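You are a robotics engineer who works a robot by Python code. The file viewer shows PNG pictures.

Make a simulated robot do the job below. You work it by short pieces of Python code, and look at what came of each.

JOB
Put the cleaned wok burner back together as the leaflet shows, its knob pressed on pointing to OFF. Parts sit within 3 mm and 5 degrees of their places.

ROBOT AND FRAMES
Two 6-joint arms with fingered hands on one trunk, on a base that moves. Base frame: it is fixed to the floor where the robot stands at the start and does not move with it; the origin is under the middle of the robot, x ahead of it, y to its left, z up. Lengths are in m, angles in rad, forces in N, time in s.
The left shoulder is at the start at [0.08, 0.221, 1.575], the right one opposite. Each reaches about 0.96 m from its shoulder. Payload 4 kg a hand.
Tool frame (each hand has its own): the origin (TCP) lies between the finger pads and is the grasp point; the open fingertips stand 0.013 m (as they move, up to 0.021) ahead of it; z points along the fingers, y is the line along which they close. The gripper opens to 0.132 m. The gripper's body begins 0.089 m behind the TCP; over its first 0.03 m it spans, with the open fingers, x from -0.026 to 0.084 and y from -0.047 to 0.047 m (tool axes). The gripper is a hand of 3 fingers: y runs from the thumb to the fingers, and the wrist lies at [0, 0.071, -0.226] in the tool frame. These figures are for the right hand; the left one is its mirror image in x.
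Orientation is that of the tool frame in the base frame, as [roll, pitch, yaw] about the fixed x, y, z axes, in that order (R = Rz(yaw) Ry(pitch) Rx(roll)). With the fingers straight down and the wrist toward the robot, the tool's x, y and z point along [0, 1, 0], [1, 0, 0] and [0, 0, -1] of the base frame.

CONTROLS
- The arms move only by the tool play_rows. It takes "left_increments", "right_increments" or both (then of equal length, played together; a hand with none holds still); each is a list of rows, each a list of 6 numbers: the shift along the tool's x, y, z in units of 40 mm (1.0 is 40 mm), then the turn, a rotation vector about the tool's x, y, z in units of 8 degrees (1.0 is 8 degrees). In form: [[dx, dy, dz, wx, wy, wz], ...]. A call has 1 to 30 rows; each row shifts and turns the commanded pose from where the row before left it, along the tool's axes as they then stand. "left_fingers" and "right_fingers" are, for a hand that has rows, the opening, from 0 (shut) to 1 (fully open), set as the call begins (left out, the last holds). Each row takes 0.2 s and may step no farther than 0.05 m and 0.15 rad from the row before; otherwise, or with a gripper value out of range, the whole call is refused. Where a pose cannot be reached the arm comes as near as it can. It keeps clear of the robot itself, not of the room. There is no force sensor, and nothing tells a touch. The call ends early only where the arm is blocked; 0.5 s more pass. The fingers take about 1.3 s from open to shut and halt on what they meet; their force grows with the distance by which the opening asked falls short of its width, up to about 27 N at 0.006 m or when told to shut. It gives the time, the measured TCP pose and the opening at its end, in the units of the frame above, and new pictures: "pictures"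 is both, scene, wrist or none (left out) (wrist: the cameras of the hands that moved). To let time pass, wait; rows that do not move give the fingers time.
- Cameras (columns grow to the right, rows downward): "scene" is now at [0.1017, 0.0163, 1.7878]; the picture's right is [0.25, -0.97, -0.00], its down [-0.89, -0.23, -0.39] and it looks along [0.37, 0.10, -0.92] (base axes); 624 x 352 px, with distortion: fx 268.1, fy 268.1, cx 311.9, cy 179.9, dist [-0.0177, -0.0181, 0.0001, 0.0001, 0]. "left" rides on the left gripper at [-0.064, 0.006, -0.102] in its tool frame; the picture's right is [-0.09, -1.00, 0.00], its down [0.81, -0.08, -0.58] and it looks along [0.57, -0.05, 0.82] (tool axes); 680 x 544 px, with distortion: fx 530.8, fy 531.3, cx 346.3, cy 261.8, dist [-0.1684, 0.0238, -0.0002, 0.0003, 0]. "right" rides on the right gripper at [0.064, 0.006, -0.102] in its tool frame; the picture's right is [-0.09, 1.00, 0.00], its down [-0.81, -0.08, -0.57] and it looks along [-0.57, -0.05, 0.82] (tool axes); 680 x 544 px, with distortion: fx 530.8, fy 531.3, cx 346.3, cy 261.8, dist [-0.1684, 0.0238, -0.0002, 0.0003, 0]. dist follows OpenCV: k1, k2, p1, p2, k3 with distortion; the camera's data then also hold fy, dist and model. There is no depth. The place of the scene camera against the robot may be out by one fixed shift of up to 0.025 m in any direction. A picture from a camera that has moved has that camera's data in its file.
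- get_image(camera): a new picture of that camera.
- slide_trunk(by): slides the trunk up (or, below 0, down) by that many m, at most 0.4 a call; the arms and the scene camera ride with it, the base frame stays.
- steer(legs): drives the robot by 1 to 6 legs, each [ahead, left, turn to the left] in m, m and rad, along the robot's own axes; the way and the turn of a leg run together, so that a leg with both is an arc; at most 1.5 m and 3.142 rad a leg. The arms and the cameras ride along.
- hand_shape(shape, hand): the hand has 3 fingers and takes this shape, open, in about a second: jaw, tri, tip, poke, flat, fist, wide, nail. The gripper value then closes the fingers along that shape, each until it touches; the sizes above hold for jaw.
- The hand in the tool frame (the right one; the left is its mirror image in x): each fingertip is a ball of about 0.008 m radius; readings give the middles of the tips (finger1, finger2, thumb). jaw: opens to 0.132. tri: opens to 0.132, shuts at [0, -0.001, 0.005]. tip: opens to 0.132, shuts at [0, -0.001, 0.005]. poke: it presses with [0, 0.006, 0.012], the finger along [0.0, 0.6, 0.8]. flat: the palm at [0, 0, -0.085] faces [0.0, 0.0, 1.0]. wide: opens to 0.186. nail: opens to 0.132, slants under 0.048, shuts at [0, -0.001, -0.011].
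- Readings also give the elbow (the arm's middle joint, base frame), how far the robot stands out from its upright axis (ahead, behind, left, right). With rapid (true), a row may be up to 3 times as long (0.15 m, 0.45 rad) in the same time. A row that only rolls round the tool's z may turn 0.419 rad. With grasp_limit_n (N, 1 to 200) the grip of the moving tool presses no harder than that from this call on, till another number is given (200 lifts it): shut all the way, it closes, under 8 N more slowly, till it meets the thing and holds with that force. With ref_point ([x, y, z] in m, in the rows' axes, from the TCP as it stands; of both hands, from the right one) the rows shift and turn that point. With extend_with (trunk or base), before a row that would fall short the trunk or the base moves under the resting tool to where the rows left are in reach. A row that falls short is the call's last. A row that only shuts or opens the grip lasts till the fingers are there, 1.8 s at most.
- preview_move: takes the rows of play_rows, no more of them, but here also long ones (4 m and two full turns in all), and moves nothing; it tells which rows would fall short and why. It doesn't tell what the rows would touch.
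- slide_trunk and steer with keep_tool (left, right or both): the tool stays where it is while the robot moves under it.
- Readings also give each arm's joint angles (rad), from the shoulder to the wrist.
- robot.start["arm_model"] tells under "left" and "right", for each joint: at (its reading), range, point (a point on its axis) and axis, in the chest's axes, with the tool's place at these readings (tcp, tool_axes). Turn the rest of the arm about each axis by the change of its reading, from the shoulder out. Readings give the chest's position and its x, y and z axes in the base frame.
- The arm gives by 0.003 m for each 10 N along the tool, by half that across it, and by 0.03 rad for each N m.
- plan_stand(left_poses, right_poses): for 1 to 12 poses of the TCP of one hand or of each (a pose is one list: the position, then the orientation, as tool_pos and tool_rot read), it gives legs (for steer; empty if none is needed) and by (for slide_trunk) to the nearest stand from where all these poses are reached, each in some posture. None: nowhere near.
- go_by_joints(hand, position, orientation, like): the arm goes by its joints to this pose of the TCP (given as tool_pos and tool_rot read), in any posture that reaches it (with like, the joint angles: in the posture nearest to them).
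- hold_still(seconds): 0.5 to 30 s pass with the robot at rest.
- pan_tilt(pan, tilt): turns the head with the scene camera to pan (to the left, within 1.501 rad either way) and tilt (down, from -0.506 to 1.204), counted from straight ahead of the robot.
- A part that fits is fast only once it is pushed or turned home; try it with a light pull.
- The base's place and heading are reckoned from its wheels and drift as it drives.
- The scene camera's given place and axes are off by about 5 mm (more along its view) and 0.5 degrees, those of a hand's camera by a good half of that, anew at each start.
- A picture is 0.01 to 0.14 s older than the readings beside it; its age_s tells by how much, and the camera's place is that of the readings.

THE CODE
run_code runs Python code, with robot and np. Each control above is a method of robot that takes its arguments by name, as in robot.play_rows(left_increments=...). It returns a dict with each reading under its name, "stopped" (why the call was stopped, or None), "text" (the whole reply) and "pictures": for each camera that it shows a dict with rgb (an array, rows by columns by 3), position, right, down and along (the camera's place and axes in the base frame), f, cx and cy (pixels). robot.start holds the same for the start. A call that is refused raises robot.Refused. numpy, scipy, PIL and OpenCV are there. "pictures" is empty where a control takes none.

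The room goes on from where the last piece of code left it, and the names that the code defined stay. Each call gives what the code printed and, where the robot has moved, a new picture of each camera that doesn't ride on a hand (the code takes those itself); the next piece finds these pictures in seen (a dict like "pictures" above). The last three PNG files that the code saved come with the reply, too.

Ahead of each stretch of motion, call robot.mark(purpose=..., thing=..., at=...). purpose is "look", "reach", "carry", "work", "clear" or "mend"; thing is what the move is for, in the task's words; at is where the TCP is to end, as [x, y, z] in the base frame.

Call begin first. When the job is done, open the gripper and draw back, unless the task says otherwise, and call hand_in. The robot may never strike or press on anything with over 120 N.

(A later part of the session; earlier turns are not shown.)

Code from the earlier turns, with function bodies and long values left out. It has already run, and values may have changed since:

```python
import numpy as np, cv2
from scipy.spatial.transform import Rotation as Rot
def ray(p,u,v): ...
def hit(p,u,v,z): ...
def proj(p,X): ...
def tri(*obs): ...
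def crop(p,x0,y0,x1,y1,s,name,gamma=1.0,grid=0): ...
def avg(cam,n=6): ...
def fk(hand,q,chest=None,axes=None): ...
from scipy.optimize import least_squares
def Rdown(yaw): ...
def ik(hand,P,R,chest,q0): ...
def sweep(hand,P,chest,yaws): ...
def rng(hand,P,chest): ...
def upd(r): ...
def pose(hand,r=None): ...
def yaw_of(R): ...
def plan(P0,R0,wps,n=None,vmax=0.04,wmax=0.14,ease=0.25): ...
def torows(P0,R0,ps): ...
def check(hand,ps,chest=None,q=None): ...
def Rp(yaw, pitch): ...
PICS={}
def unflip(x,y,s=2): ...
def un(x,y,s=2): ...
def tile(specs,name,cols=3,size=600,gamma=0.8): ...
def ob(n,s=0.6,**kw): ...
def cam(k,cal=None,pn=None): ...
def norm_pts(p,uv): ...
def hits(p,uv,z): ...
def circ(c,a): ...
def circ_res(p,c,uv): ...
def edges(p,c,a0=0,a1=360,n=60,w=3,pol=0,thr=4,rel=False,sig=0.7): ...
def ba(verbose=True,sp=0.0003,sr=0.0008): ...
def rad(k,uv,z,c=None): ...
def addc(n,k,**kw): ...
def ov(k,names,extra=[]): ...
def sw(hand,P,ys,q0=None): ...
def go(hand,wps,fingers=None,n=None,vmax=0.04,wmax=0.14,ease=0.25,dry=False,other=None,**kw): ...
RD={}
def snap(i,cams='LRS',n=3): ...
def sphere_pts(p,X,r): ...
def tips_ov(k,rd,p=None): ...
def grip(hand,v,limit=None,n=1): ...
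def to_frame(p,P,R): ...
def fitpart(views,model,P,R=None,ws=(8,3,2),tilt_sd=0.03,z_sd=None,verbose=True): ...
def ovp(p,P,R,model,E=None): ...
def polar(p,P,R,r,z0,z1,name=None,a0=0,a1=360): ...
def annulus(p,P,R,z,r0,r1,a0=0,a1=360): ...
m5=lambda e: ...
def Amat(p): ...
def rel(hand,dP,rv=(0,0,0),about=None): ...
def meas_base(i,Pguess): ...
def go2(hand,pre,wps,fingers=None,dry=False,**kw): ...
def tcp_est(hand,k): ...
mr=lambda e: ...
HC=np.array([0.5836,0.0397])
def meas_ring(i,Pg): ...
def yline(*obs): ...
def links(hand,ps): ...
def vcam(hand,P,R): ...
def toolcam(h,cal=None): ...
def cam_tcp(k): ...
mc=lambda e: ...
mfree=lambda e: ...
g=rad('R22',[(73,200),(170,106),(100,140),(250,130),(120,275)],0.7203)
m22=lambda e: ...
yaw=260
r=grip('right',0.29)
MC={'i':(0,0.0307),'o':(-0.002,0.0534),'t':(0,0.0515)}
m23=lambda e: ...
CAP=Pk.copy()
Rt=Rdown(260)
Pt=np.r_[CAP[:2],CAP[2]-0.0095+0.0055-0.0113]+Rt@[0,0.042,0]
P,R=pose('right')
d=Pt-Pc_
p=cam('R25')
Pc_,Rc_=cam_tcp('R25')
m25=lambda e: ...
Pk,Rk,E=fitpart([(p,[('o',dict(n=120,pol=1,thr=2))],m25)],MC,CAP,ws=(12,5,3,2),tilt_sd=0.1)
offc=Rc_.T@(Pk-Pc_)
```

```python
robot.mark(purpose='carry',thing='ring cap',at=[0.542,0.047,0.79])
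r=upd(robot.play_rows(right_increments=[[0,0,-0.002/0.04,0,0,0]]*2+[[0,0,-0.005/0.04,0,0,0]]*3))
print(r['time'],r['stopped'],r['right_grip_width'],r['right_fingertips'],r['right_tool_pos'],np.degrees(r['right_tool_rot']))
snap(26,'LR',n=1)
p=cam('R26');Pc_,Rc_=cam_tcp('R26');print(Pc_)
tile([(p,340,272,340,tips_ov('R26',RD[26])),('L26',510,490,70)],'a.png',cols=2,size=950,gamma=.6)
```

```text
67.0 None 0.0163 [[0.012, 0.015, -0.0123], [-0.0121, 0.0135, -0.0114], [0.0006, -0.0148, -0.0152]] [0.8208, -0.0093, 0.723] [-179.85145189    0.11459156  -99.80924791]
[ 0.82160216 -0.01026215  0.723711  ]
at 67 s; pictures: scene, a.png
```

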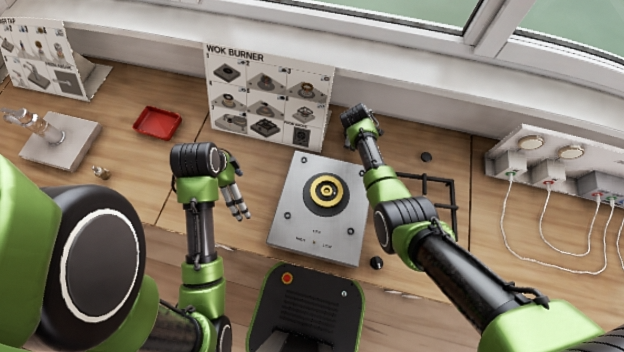

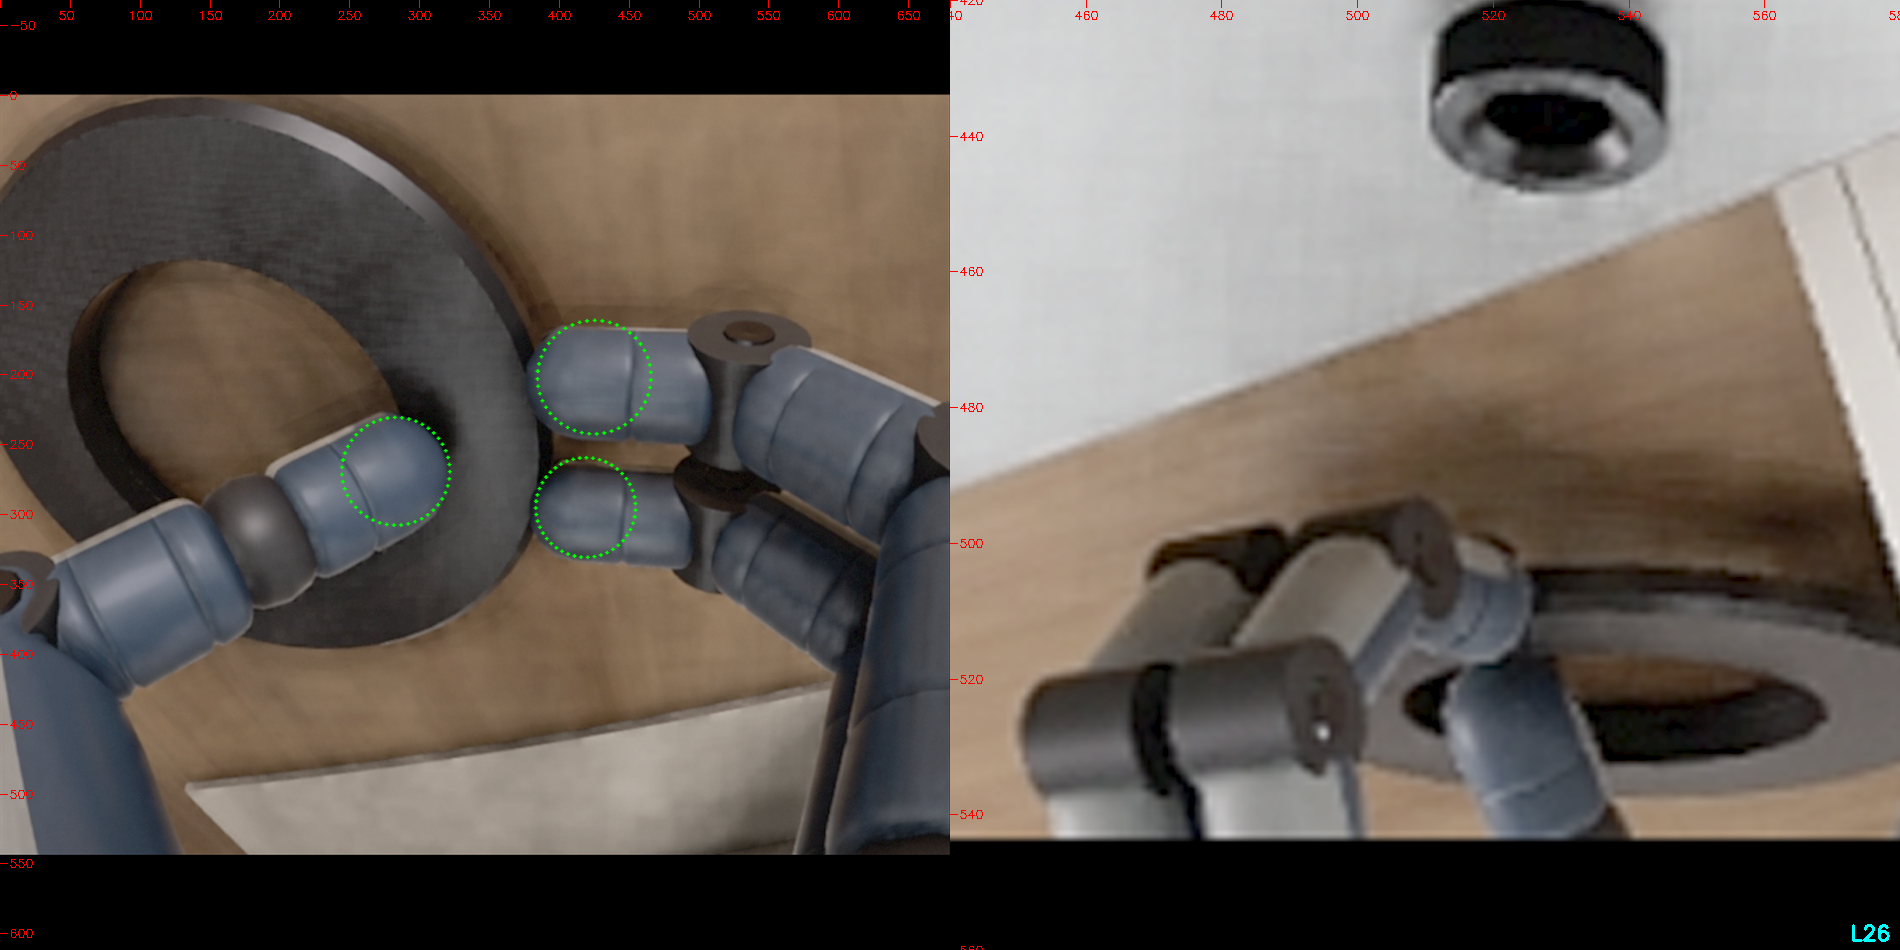

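```python
snap(27,'LR')
tile([('R27',200,200,210),('L27',540,515,45),('R24',200,200,210),('L18',515,497,60)],'a.png',cols=2,size=950,gamma=.5)
print(np.abs(PICS['R27']['rgb'].astype(int)-PICS['R26']['rgb']).mean())
```

```text
5.162747801326413
at 67 s; pictures: a.png
```

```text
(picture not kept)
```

```python
def fitpts(obs,model,P,tilt_sd=0.5):
    def f(x):
        Rr=Rot.from_rotvec([x[3],x[4],0]).as_matrix()
        return np.concatenate([circ_res(to_frame(p,x[:3],Rr),[0,0,*model[n]],np.array(uv,float)) for p,n,uv in obs]+[x[3:5]/tilt_sd])
    s=least_squares(f,np.r_[P,0,0],x_scale=[1e-3]*3+[1e-2]*2)
    R=Rot.from_rotvec([s.x[3],s.x[4],0]).as_matrix();print(s.x[:3].round(4),np.degrees(R[:2,2]).round(1),s.fun.round(1));return s.x[:3],R
p=cam('R27')
Pk,Rk=fitpts([(p,'i',[(48.5,200),(135,117.5),(80,135),(240,166),(280,215),(80,278)]),(p,'t',[(140,15),(60,27),(250,50),(340,130),(385.5,260),(360,335)]),(p,'o',[(140,2),(50,20),(250,33),(230,396),(20,270),(300,385)])],MC,CAP+[0,0,0.008])
Pc_,Rc_=cam_tcp('R27')
for t in RD[27]['right_fingertips']:
    X=Rk.T@(Pc_+Rc_@np.array(t)-Pk);print('r %.1f z %.1f'%(np.hypot(*X[:2])*1e3,X[2]*1e3))
for i,uv in[(24,None)]:
    p=cam('R24');Pk2,Rk2=fitpts([(p,'i',[(23,230),(135,139.5),(70,158),(240,180),(299,280),(200,371),(270,350)]),(p,'t',[(140,27),(40,43),(250,58),(340,122),(397,250)]),(p,'o',[(140,13),(40,29),(250,42),(405,250),(340,385)])],MC,CAP,tilt_sd=0.003)
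    Pc_,Rc_=cam_tcp('R24')
    for t in RD[24]['right_fingertips']:
        X=Rk2.T@(Pc_+Rc_@np.array(t)-Pk2);print('r %.1f z %.1f'%(np.hypot(*X[:2])*1e3,X[2]*1e3))
for i in(16,19,20):
    p=cam('R%d'%i);Pc_,Rc_=cam_tcp('R%d'%i)
    Pk2,Rk2,E=fitpart([(p,[('o',dict(n=120,pol=1,thr=2))],mc)],MC,[0.8244,-0.0119,0.7203],tilt_sd=0.003)
    print(i,['r %.1f z %.1f'%(np.hypot(*X[:2])*1e3,X[2]*1e3) for X in [Rk2.T@(Pc_+Rc_@np.array(t)-Pk2) for t in RD[i]['right_fingertips']]])
```

```text
[ 0.8642 -0.0182  0.7257] [ 9.7 -2.5] [-0.7 -0.7  0.7  2.  -1.1 -0.5  1.   0.2  0.3 -1.3 -1.   2.2  0.6 -1.4 -0.6 -1.8  1.8  0.3  0.1  0.3]
r 60.3 z 0.1
r 59.0 z -0.8
r 30.4 z 8.1
[ 0.8631 -0.017   0.7217] [ 0. -0.] [-0.  -1.8  1.5  1.6  0.7  1.7 -3.1 -0.2  0.6  0.6 -2.3  0.6 -0.3 -0.9  0.5  1.4  0.   0.1  0.1]
r 69.2 z -2.6
r 69.8 z -2.6
r 14.5 z -1.1
part [ 0.8241 -0.0136  0.7198] axis deg [-0.11 -0.01] [('o', 73, -0.07, 0.55)]
16 ['r 60.2 z -1.4', 'r 61.5 z -1.7', 'r 58.9 z -1.2']
part [ 0.8246 -0.012   0.7203] axis deg [-0.1  -0.02] [('o', 73, -0.03, 0.57)]
19 ['r 69.7 z -1.9', 'r 69.8 z -2.0', 'r 70.7 z -2.8']
part [ 0.826  -0.0118  0.7193] axis deg [-0.01 -0.06] [('o', 78, -0.06, 0.64)]
20 ['r 60.3 z -2.8', 'r 61.3 z -1.7', 'r 60.3 z -2.1']
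at 67 s; pictures: none, as the robot has not moved
```

```python
Pc_,Rc_=cam_tcp('R24')
X,e=tri((cam('R24'),135,326),(cam('L24'),535.5,537));print('thumb joint',(Rc_.T@(X-Pc_)*1e3).round(1),e)
t=toolcam('R')
def on_x(u,v,x=0):
    o,d=ray(t,u,v);return ((o+d*(x-o[0])/d[0])*1e3).round(1)
print('nail shape thumb joint on x=0',on_x(135,326),'tip',on_x(225,268))
print('jaw .107 thumb joint',on_x(68,283),'tip',on_x(105,237))
print('nail finger1 DIP',on_x(603,172,0.0205),'jaw .107',on_x(672,160,0.0205),'jaw shut',on_x(490,157,0.0205))
tile([('L6',500,260,120),('R9',500,440,70),('R13',570,390,70),('R8',560,425,60),('L23',500,520,30),('L24',500,500,40)],'a.png',cols=3,size=640,gamma=.6)
for k in['S14','S10','S0']: print(k)
print('small cap',hit(cam('R2'),114.5,12,0.7195).round(4))
```

```text
thumb joint [  0.1 -41.6 -31.4] [0.0011356631079627387, 0.001135663107962895]
nail shape thumb joint on x=0 [  0.  -41.3 -29.9] tip [  0.  -26.5 -12.8]
jaw .107 thumb joint [  0.  -63.1 -13.9] tip [  0.  -61.3   5. ]
nail finger1 DIP [ 20.5  46.4 -22.1] jaw .107 [ 20.5  61.6 -18.9] jaw shut [ 20.5  28.2 -13. ]
S14
S10
S0
small cap [ 0.8304 -0.2756  0.7195]
at 67 s; pictures: a.png
```

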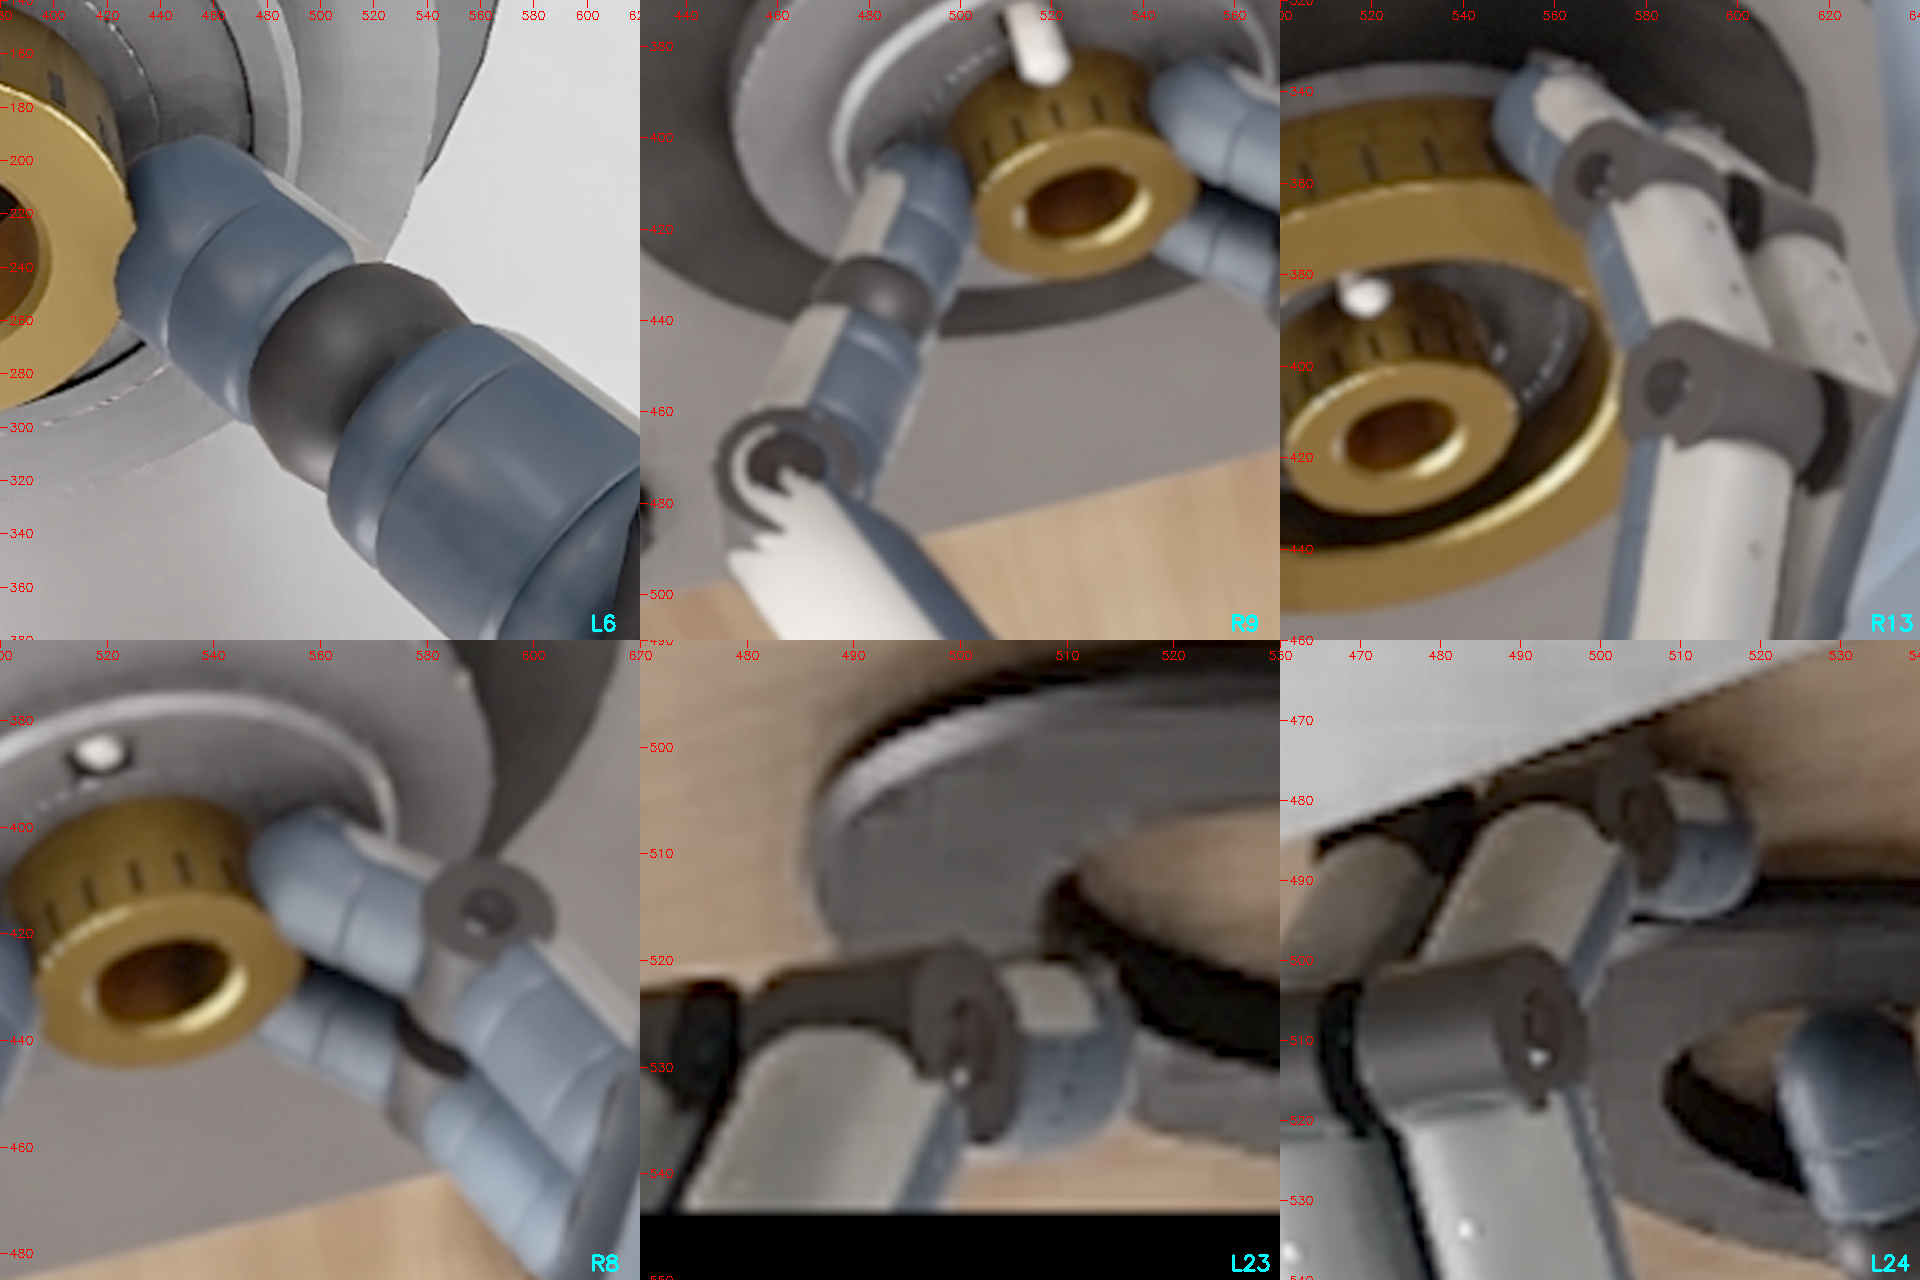

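```python
sw('right',[0.863,-0.017,0.722],[250,260,265,270]);
robot.mark(purpose='mend',thing='ring cap',at=[0.863,-0.017,0.722])
go('right',[rel('right',[0,0,-0.0135])],n=3,ease=0)
P,R=pose('right')
go2('right',[(P+[0,0,0.0001],R),(P+[0,0,0.0002],R)],[(P+[0.003,0,0.02],R),(P+[0.02,-0.004,0.04],R),(P+[0.040,-0.007,0.042],Rdown(262))],fingers=0.29,vmax=0.02)
r=upd(robot.hand_shape(shape='jaw',hand='right'));print(r['right_grip_width'],r['right_fingertips'],r['right_tool_pos'])
snap(28,'LR')
p=cam('R28');Pc_,Rc_=cam_tcp('R28')
tile([(p,340,272,340,ovp(p,CAP,np.eye(3),MC))],'a.png',cols=1,size=900,gamma=.6)
```

```text
[0.863, -0.017, 0.722] 250 [-0.39  0.83  0.    0.25 -0.76 -0.67 -1.89] 0.0022
[0.863, -0.017, 0.722] 260 [-0.38  0.75  0.    0.4  -0.61 -0.63 -2.19] 0.0
[0.863, -0.017, 0.722] 265 [-0.37  0.72  0.    0.46 -0.52 -0.61 -2.35] 0.0
[0.863, -0.017, 0.722] 270 [-0.36  0.7   0.    0.5  -0.42 -0.58 -2.51] 0.0
right rows 3 t 68.1 stopped None pos [ 0.8224 -0.0075  0.7126] err mm [1.6 1.8 3.1] rot err deg [-0.11 -0.27 -0.06] yaw -99.9 grip 0.0146
 tips [[0.0126, 0.0156, -0.0098], [-0.0116, 0.0151, -0.0102], [0.0002, -0.0126, -0.0148]] q [-0.422, 0.543, 0.0, 0.761, -0.548, -0.764, -2.251] chest [0.1741, 0.0015, 1.3662]
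right rows 6 t 70.6 stopped None pos [ 0.8631 -0.0168  0.7509] err mm [ 0.7 -2.3 -3.7] rot err deg [-0.09  0.57 -0.21] yaw -98.2 grip 0.039
 tips [[0.0124, 0.0286, -0.0106], [-0.0122, 0.0271, -0.0099], [-0.0008, -0.0281, -0.0123]] q [-0.377, 0.642, 0.0, 0.716, -0.463, -0.789, -2.391] chest [0.1759, 0.0012, 1.3657]
0.1305 [[0.0121, 0.0741, 0.0058], [-0.012, 0.073, 0.0063], [0.0002, -0.0723, 0.005]] [0.8632, -0.0165, 0.7512]
at 71 s; pictures: scene, a.png
```

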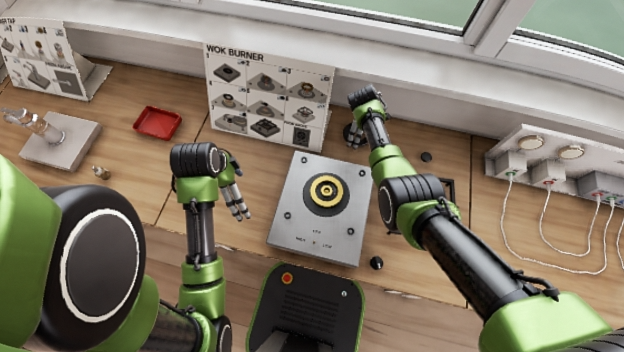

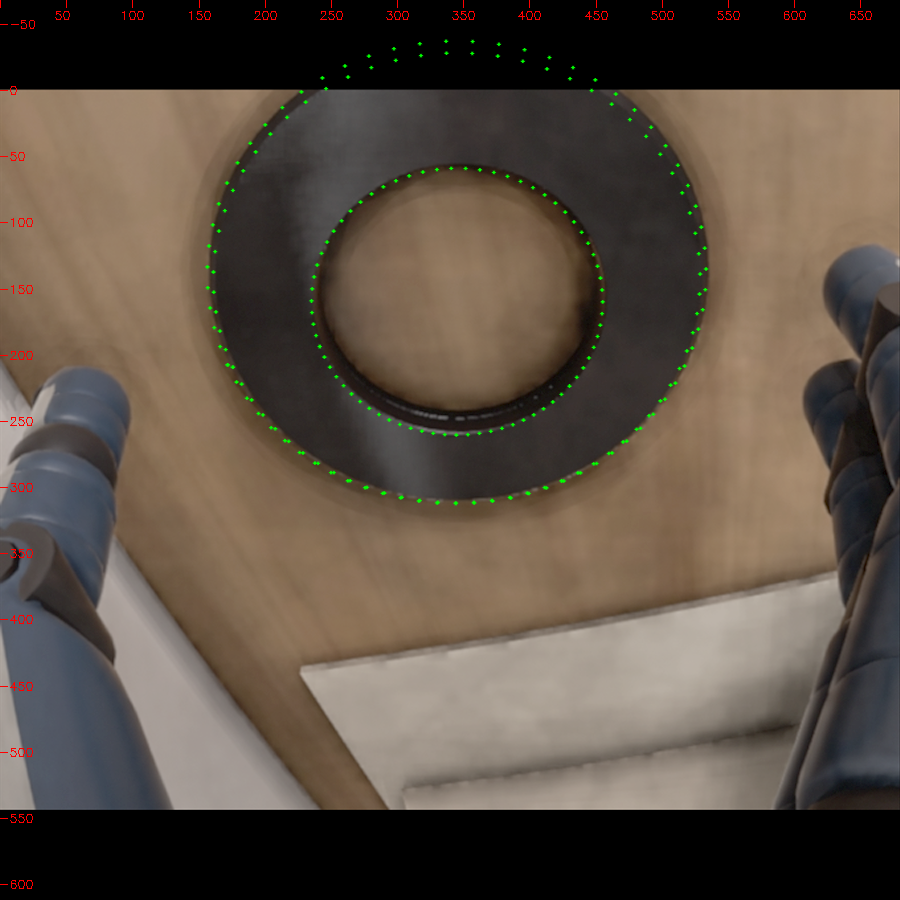

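```python
Pk,Rk,E=fitpart([(p,[('o',dict(n=120,pol=1,thr=2))],None)],MC,CAP,tilt_sd=0.003);CAP=Pk.copy()
print('cap top in tool',(Rc_.T@(Pk-Pc_)*1e3).round(1))
Rt=Rdown(265)@Rot.from_euler('x',np.radians(-1.2)).as_matrix()
Pt=CAP-Rt@[0,-0.0003,0.0008]
P,R=pose('right');d=Pt-Pc_
go('right',[(P+d*[1,1,0.6],Rt),(P+d,Rt)],fingers=0.87,n=6,ease=0.5)
snap(29,'R')
def capfit(i,mask=None,g=None,**kw):
    p=cam('R%d'%i);Pc_,Rc_=cam_tcp('R%d'%i)
    Pk,Rk,E=fitpart([(p,[('o',dict(n=120,pol=1,thr=2))],mask)],MC,CAP if g is None else Pc_+Rc_@g,**kw)
    print(' cap top in tool',(Rc_.T@(Pk-Pc_)*1e3).round(1),'tcp',Pc_.round(4),['r %.1f z %.1f'%(np.hypot(*X[:2])*1e3,X[2]*1e3) for X in [Rk.T@(Pc_+Rc_@np.array(t)-Pk) for t in RD[i]['right_fingertips']]],np.degrees(RD[i]['right_tool_rot']).round(2))
    return p,Pk,Rk,E,Rc_.T@(Pk-Pc_)
_=capfit(29,mc,tilt_sd=0.003)
grip('right',0.71,limit=6,n=2)
snap(30,'R')
p,Pk,Rk,E,offc=capfit(30,mc,tilt_sd=0.003)
tile([(p,340,272,340,ovp(p,Pk,Rk,MC,E)),('R30',140,235,60),('R30',580,190,90)],'a.png',cols=3,size=660,gamma=.6)
```

```text
part [ 0.8622 -0.0179  0.7189] axis deg [0.03 0.05] [('o', 95, 0.06, 0.54)]
cap top in tool [ 0.1 -0.3 32.1]
right rows 6 t 73.1 stopped None pos [ 0.8637 -0.0174  0.7235] err mm [ 0.7 -0.8  3.6] rot err deg [-0.04 -0.48 -0.05] yaw -95.1 grip 0.115
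 tips [[0.0117, 0.0643, 0.0065], [-0.012, 0.0648, 0.0049], [0.0002, -0.0674, 0.0035]] q [-0.368, 0.735, 0.0, 0.449, -0.506, -0.609, -2.353] chest [0.1736, 0.0013, 1.3665]
part [ 0.8623 -0.0171  0.7206] axis deg [ 0.   -0.08] [('o', 78, -0.05, 0.73)]
 cap top in tool [0.3 0.7 2.5] tcp [ 0.8631 -0.0169  0.7232] ['r 64.6 z -3.1', 'r 65.3 z -1.4', 'r 68.1 z -1.9'] [179.28   0.   -95.05]
right grip -> 0.1037 t 74.1 stopped None pos [ 0.8646 -0.015   0.7224] rot [179.34   0.   -95.05] tips [[0.0117, 0.0592, 0.006], [-0.0118, 0.0587, 0.0063], [-0.0001, -0.06, 0.004]]
part [ 0.8638 -0.0169  0.7205] axis deg [-0.01 -0.04] [('o', 77, -0.0, 0.66)]
 cap top in tool [0.9 0.4 3.6] tcp [ 0.8643 -0.016   0.7241] ['r 59.8 z -1.7', 'r 59.7 z -2.0', 'r 60.4 z -1.1'] [179.34   0.   -95.05]
at 74 s; pictures: scene, a.png
```

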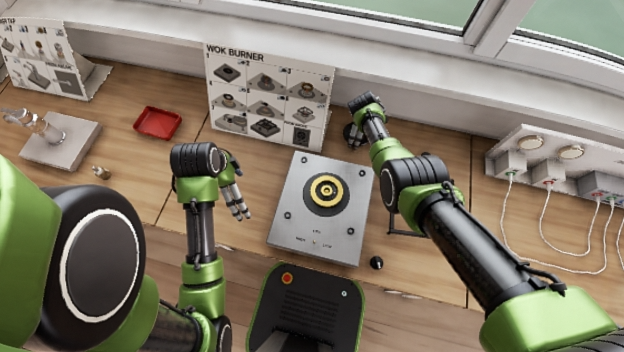

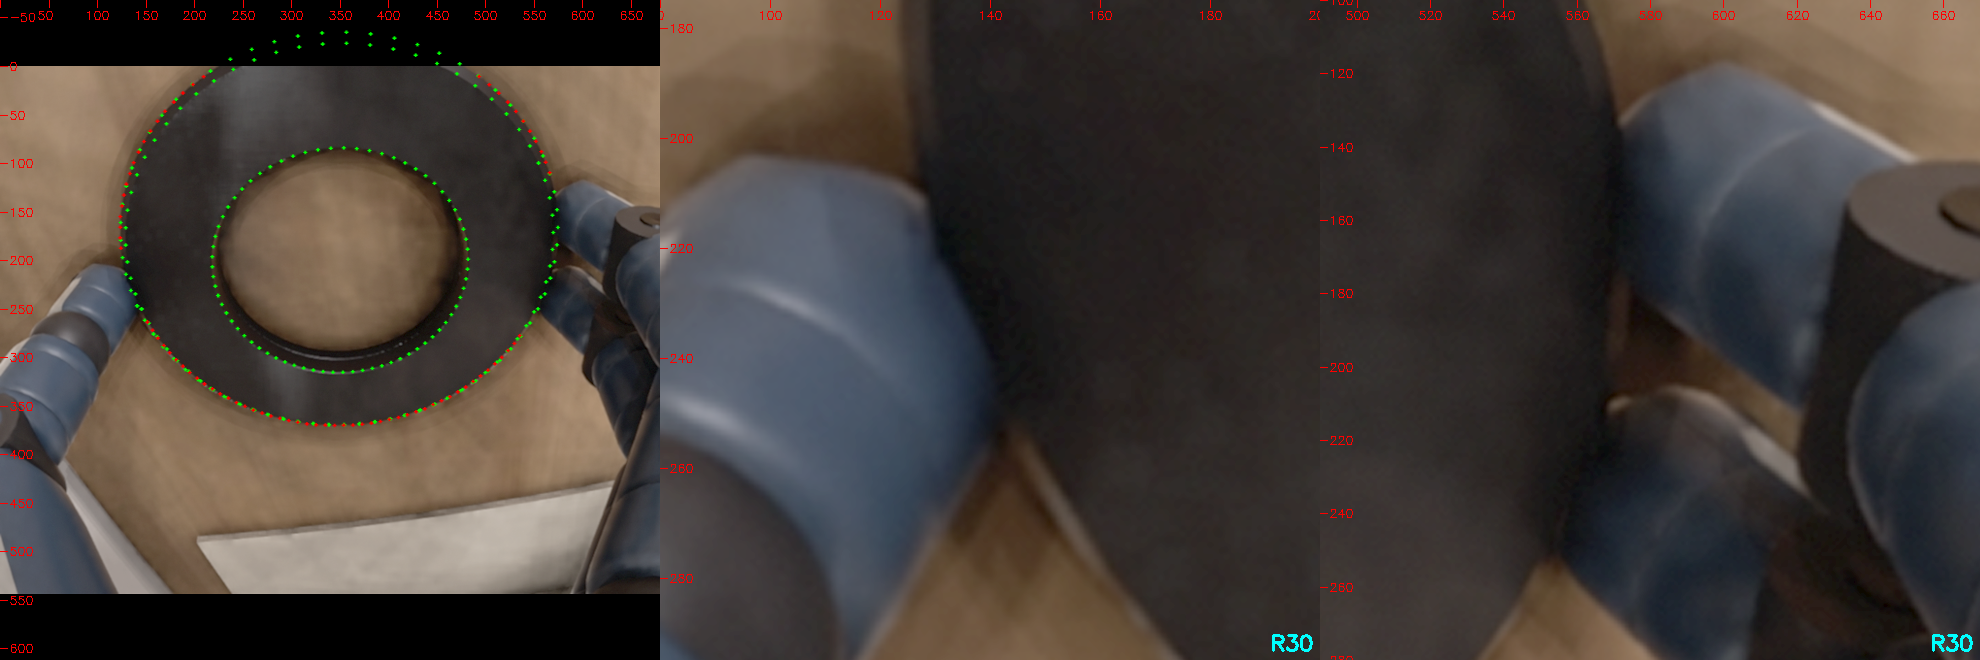

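```python
r=upd(robot.play_rows(right_increments=[[0,0,-0.002/0.04,0,0,0]]*5))
print(r['time'],r['stopped'],r['right_grip_width'],r['right_fingertips'],r['right_tool_pos'])
snap(31,'LR',n=2)
p,Pk,Rk,E,o2=capfit(31,mc,g=offc,ws=(12,6,3,2),tilt_sd=0.1)
tile([(p,340,272,340,ovp(p,Pk,Rk,MC,E)),('R31',140,235,60),('R31',580,190,90),('L28',525,505,60),('L31',525,505,60)],'a.png',cols=3,size=660,gamma=.6)
```

```text
75.5 None 0.1037 [[0.0116, 0.0581, 0.006], [-0.012, 0.058, 0.0054], [0.0004, -0.0591, 0.0051]] [0.8625, -0.0175, 0.729]
part [ 0.8597 -0.0191  0.7236] axis deg [ 0.47 -1.14] [('o', 80, 0.06, 0.66)]
 cap top in tool [1.3 0.3 5.2] tcp [ 0.8603 -0.0179  0.7287] ['r 58.7 z 0.2', 'r 59.2 z 0.4', 'r 59.4 z -0.8'] [178.76   0.11 -95.  ]
at 75 s; pictures: scene, a.png
```

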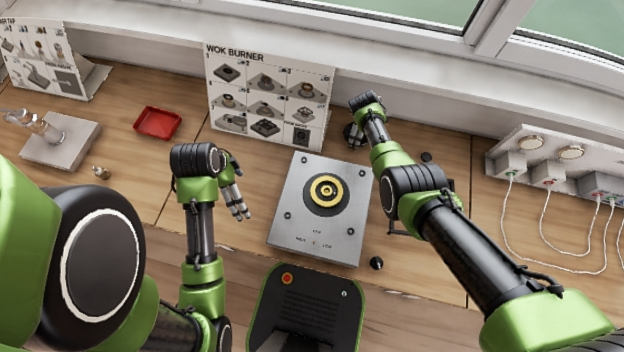

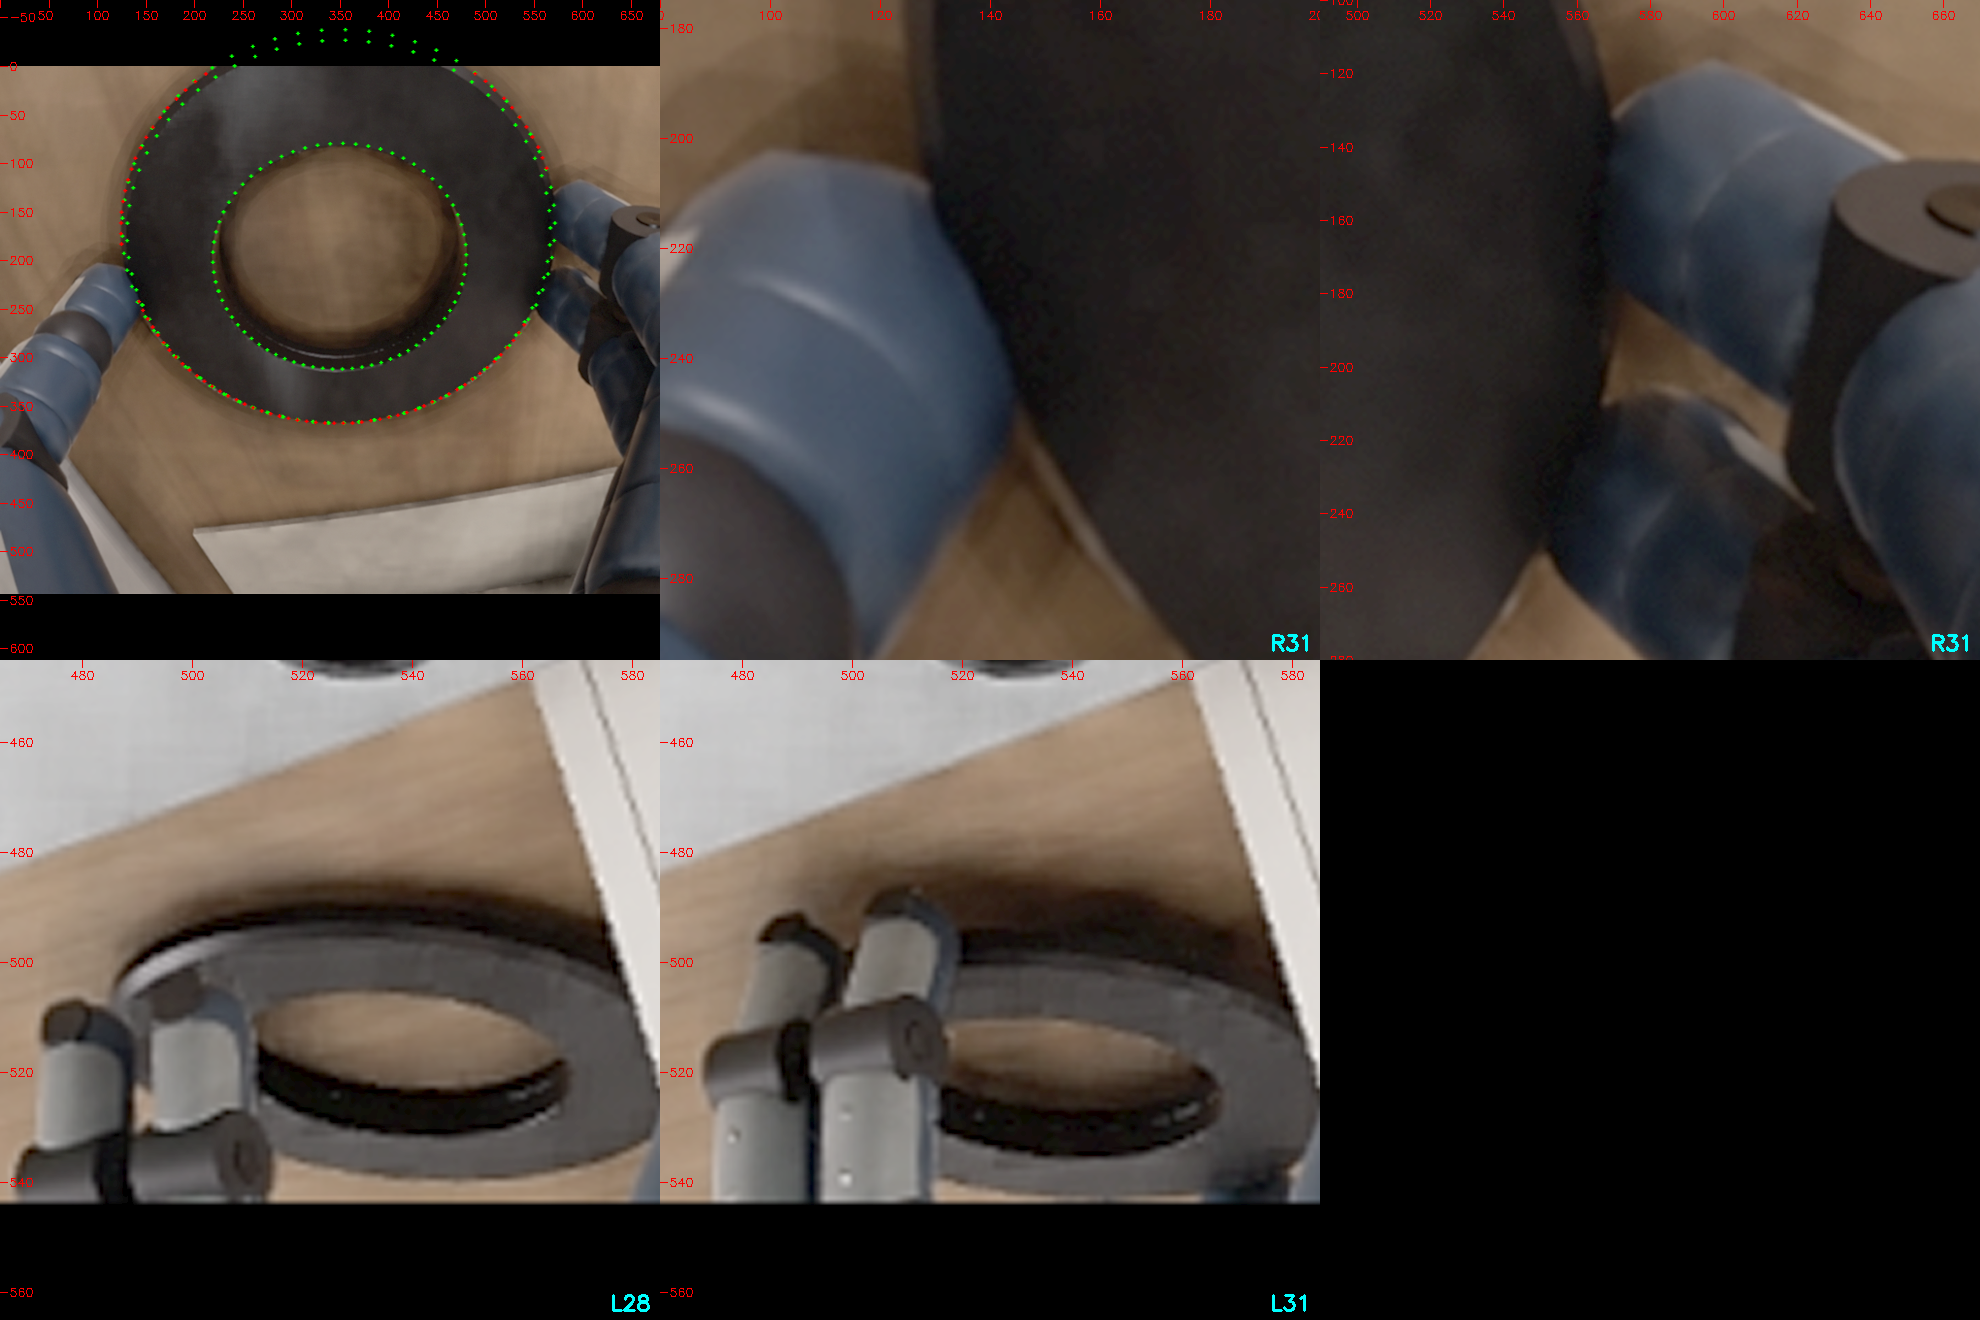

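```python
r=upd(robot.hold_still(seconds=1.5));print(r['right_grip_width'],r['right_fingertips'])
snap(32,'LR',n=2)
p,Pk,Rk,E,o3=capfit(32,mc,g=o2,ws=(6,3,2),tilt_sd=0.1)
def shift(a,b,box):
    x0,y0,x1,y1=box
    A=cv2.cvtColor(PICS[a]['rgb'],cv2.COLOR_RGB2GRAY)[y0:y1,x0:x1].astype(np.float32);B=cv2.cvtColor(PICS[b]['rgb'],cv2.COLOR_RGB2GRAY)[y0:y1,x0:x1].astype(np.float32)
    M=np.eye(2,3,dtype=np.float32);cv2.findTransformECC(A,B,M,cv2.MOTION_TRANSLATION);return M[:,2].round(2)
for bx in[(130,300,300,390),(400,300,540,390),(110,20,220,130),(490,20,590,110),(20,200,125,330),(580,115,670,260)]: print(bx,shift('R31','R32',bx),shift('R30','R31',bx))
```

```text
0.1037 [[0.0116, 0.0581, 0.006], [-0.012, 0.058, 0.0054], [0.0004, -0.0591, 0.0051]]
part [ 0.8599 -0.019   0.7237] axis deg [ 0.47 -1.1 ] [('o', 80, 0.05, 0.64)]
 cap top in tool [1.3 0.3 5.2] tcp [ 0.8605 -0.0178  0.7288] ['r 58.7 z 0.2', 'r 59.2 z 0.4', 'r 59.4 z -0.8'] [178.76   0.11 -95.  ]
(130, 300, 300, 390) [-0.02 -0.56] [ 0.25 -1.43]
(400, 300, 540, 390) [ 0.16 -0.45] [-6.06  1.1 ]
(110, 20, 220, 130) [ 0.49 -0.66] [-0.51  0.81]
(490, 20, 590, 110) [-0.39 -0.17] [-0.91  0.45]
(20, 200, 125, 330) [ 0.09 -0.  ] [ 3.04 -0.78]
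(580, 115, 670, 260) [0.13 0.07] [-3.68 -0.91]
at 77 s; pictures: scene
```

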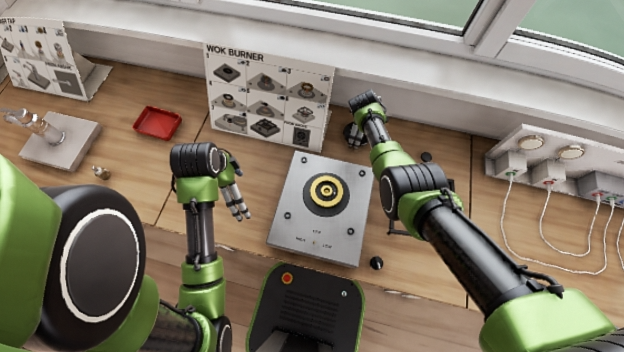

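```python
P,R=pose('right');Pc_,Rc_=cam_tcp('R32')
lev=Rot.from_rotvec(np.cross(Rk[:,2],[0,0,1])*0.6).as_matrix()
Rt=lev@R
Pt=np.r_[HC,0.8175]-Rt@o3
robot.mark(purpose='carry',thing='ring cap',at=(Pt-[0,0,0.015]).tolist())
wps=[(P+[-0.004,0,0.03],R),([0.81,-0.005,0.802],R),([0.72,0.016,0.825],Rt),(Pt+[0.03,-0.005,0.004],Rt),(Pt,Rt)]
go('right',wps,vmax=0.022,ease=0.3)
snap(33,'LR',n=2)
p,Pk,Rk,E,o4=capfit(33,mc,g=o3,ws=(6,3,2),tilt_sd=0.1)
tile([(p,340,272,340,ovp(p,Pk,Rk,MC,E)),('L33',310,440,110,ovp(cam('L33'),Pk,Rk,MC))],'a.png',cols=2,size=950,gamma=.6)
```

```text
right rows 18 t 80.9 stopped None pos [0.5845 0.0406 0.8236] err mm [ 0.4 -0.4  1. ] rot err deg [ 0.27 -0.26 -0.11] yaw -95.1 grip 0.0932
 tips [[0.0122, 0.054, 0.0039], [-0.0113, 0.054, 0.0054], [0.0006, -0.056, 0.0038]] q [-0.794, -0.003, 0.0, 1.857, -0.522, -1.401, -2.295] chest [0.1736, 0.0011, 1.3668]
part [0.6829 0.0937 0.6312] axis deg [ 3.02 -0.57] [('o', 24, -0.0, 0.88)]
 cap top in tool [-61.9 -96.4 190.9] tcp [0.5843 0.0409 0.8237] ['r 173.4 z 181.7', 'r 165.0 z 179.9', 'r 77.2 z 186.0'] [179.34  -0.23 -95.11]
at 81 s; pictures: scene, a.png
```

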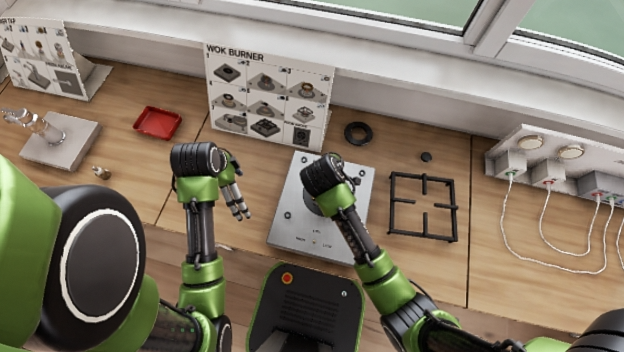

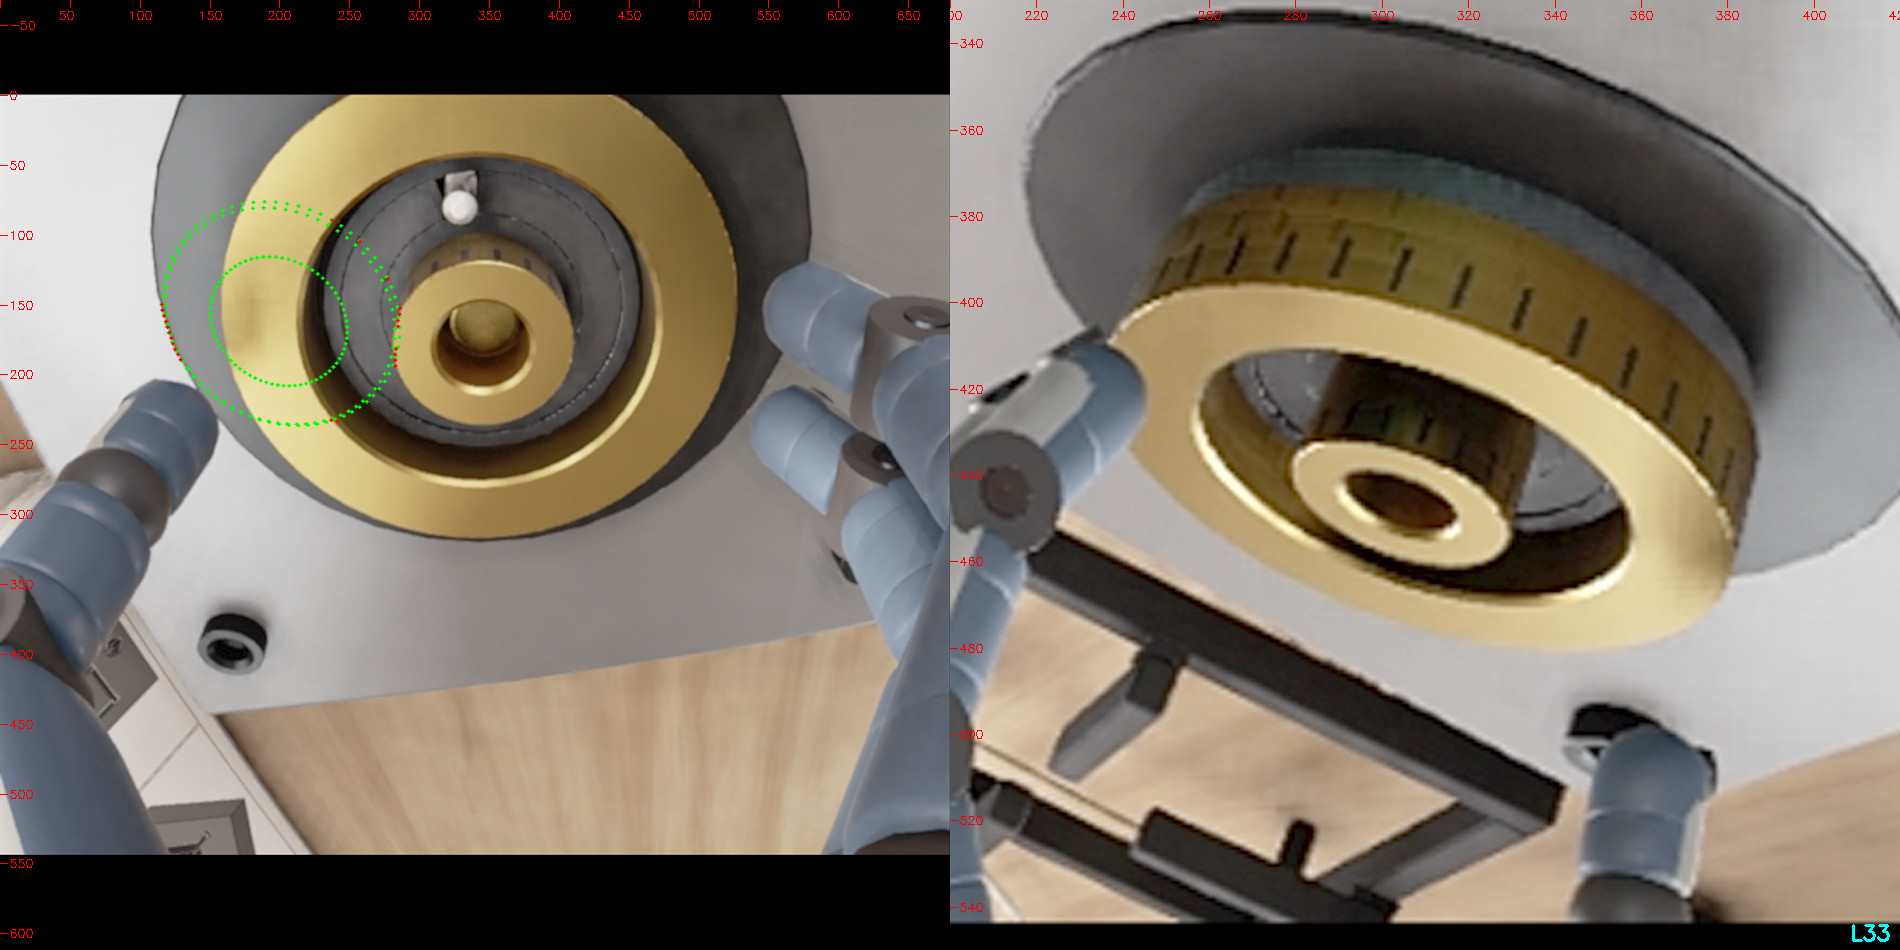

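```python
snap(34,'LRS',n=4)
# calibrate the scene camera on the hob's sockets and the crown
tile([('S34',400,170,70),('L34',525,505,60),('R3',140,100,150),('R2',200,50,120),('R1',150,80,150),('R3',15,76,40)],'a.png',cols=3,size=660,gamma=.6)
tile([('L14',230,470,110),('L12',170,470,110),('L6',400,470,170),('R3',440,80,150)],'b.png',cols=2,size=900,gamma=.5)
```

```text
at 81 s; pictures: a.png, b.png
```

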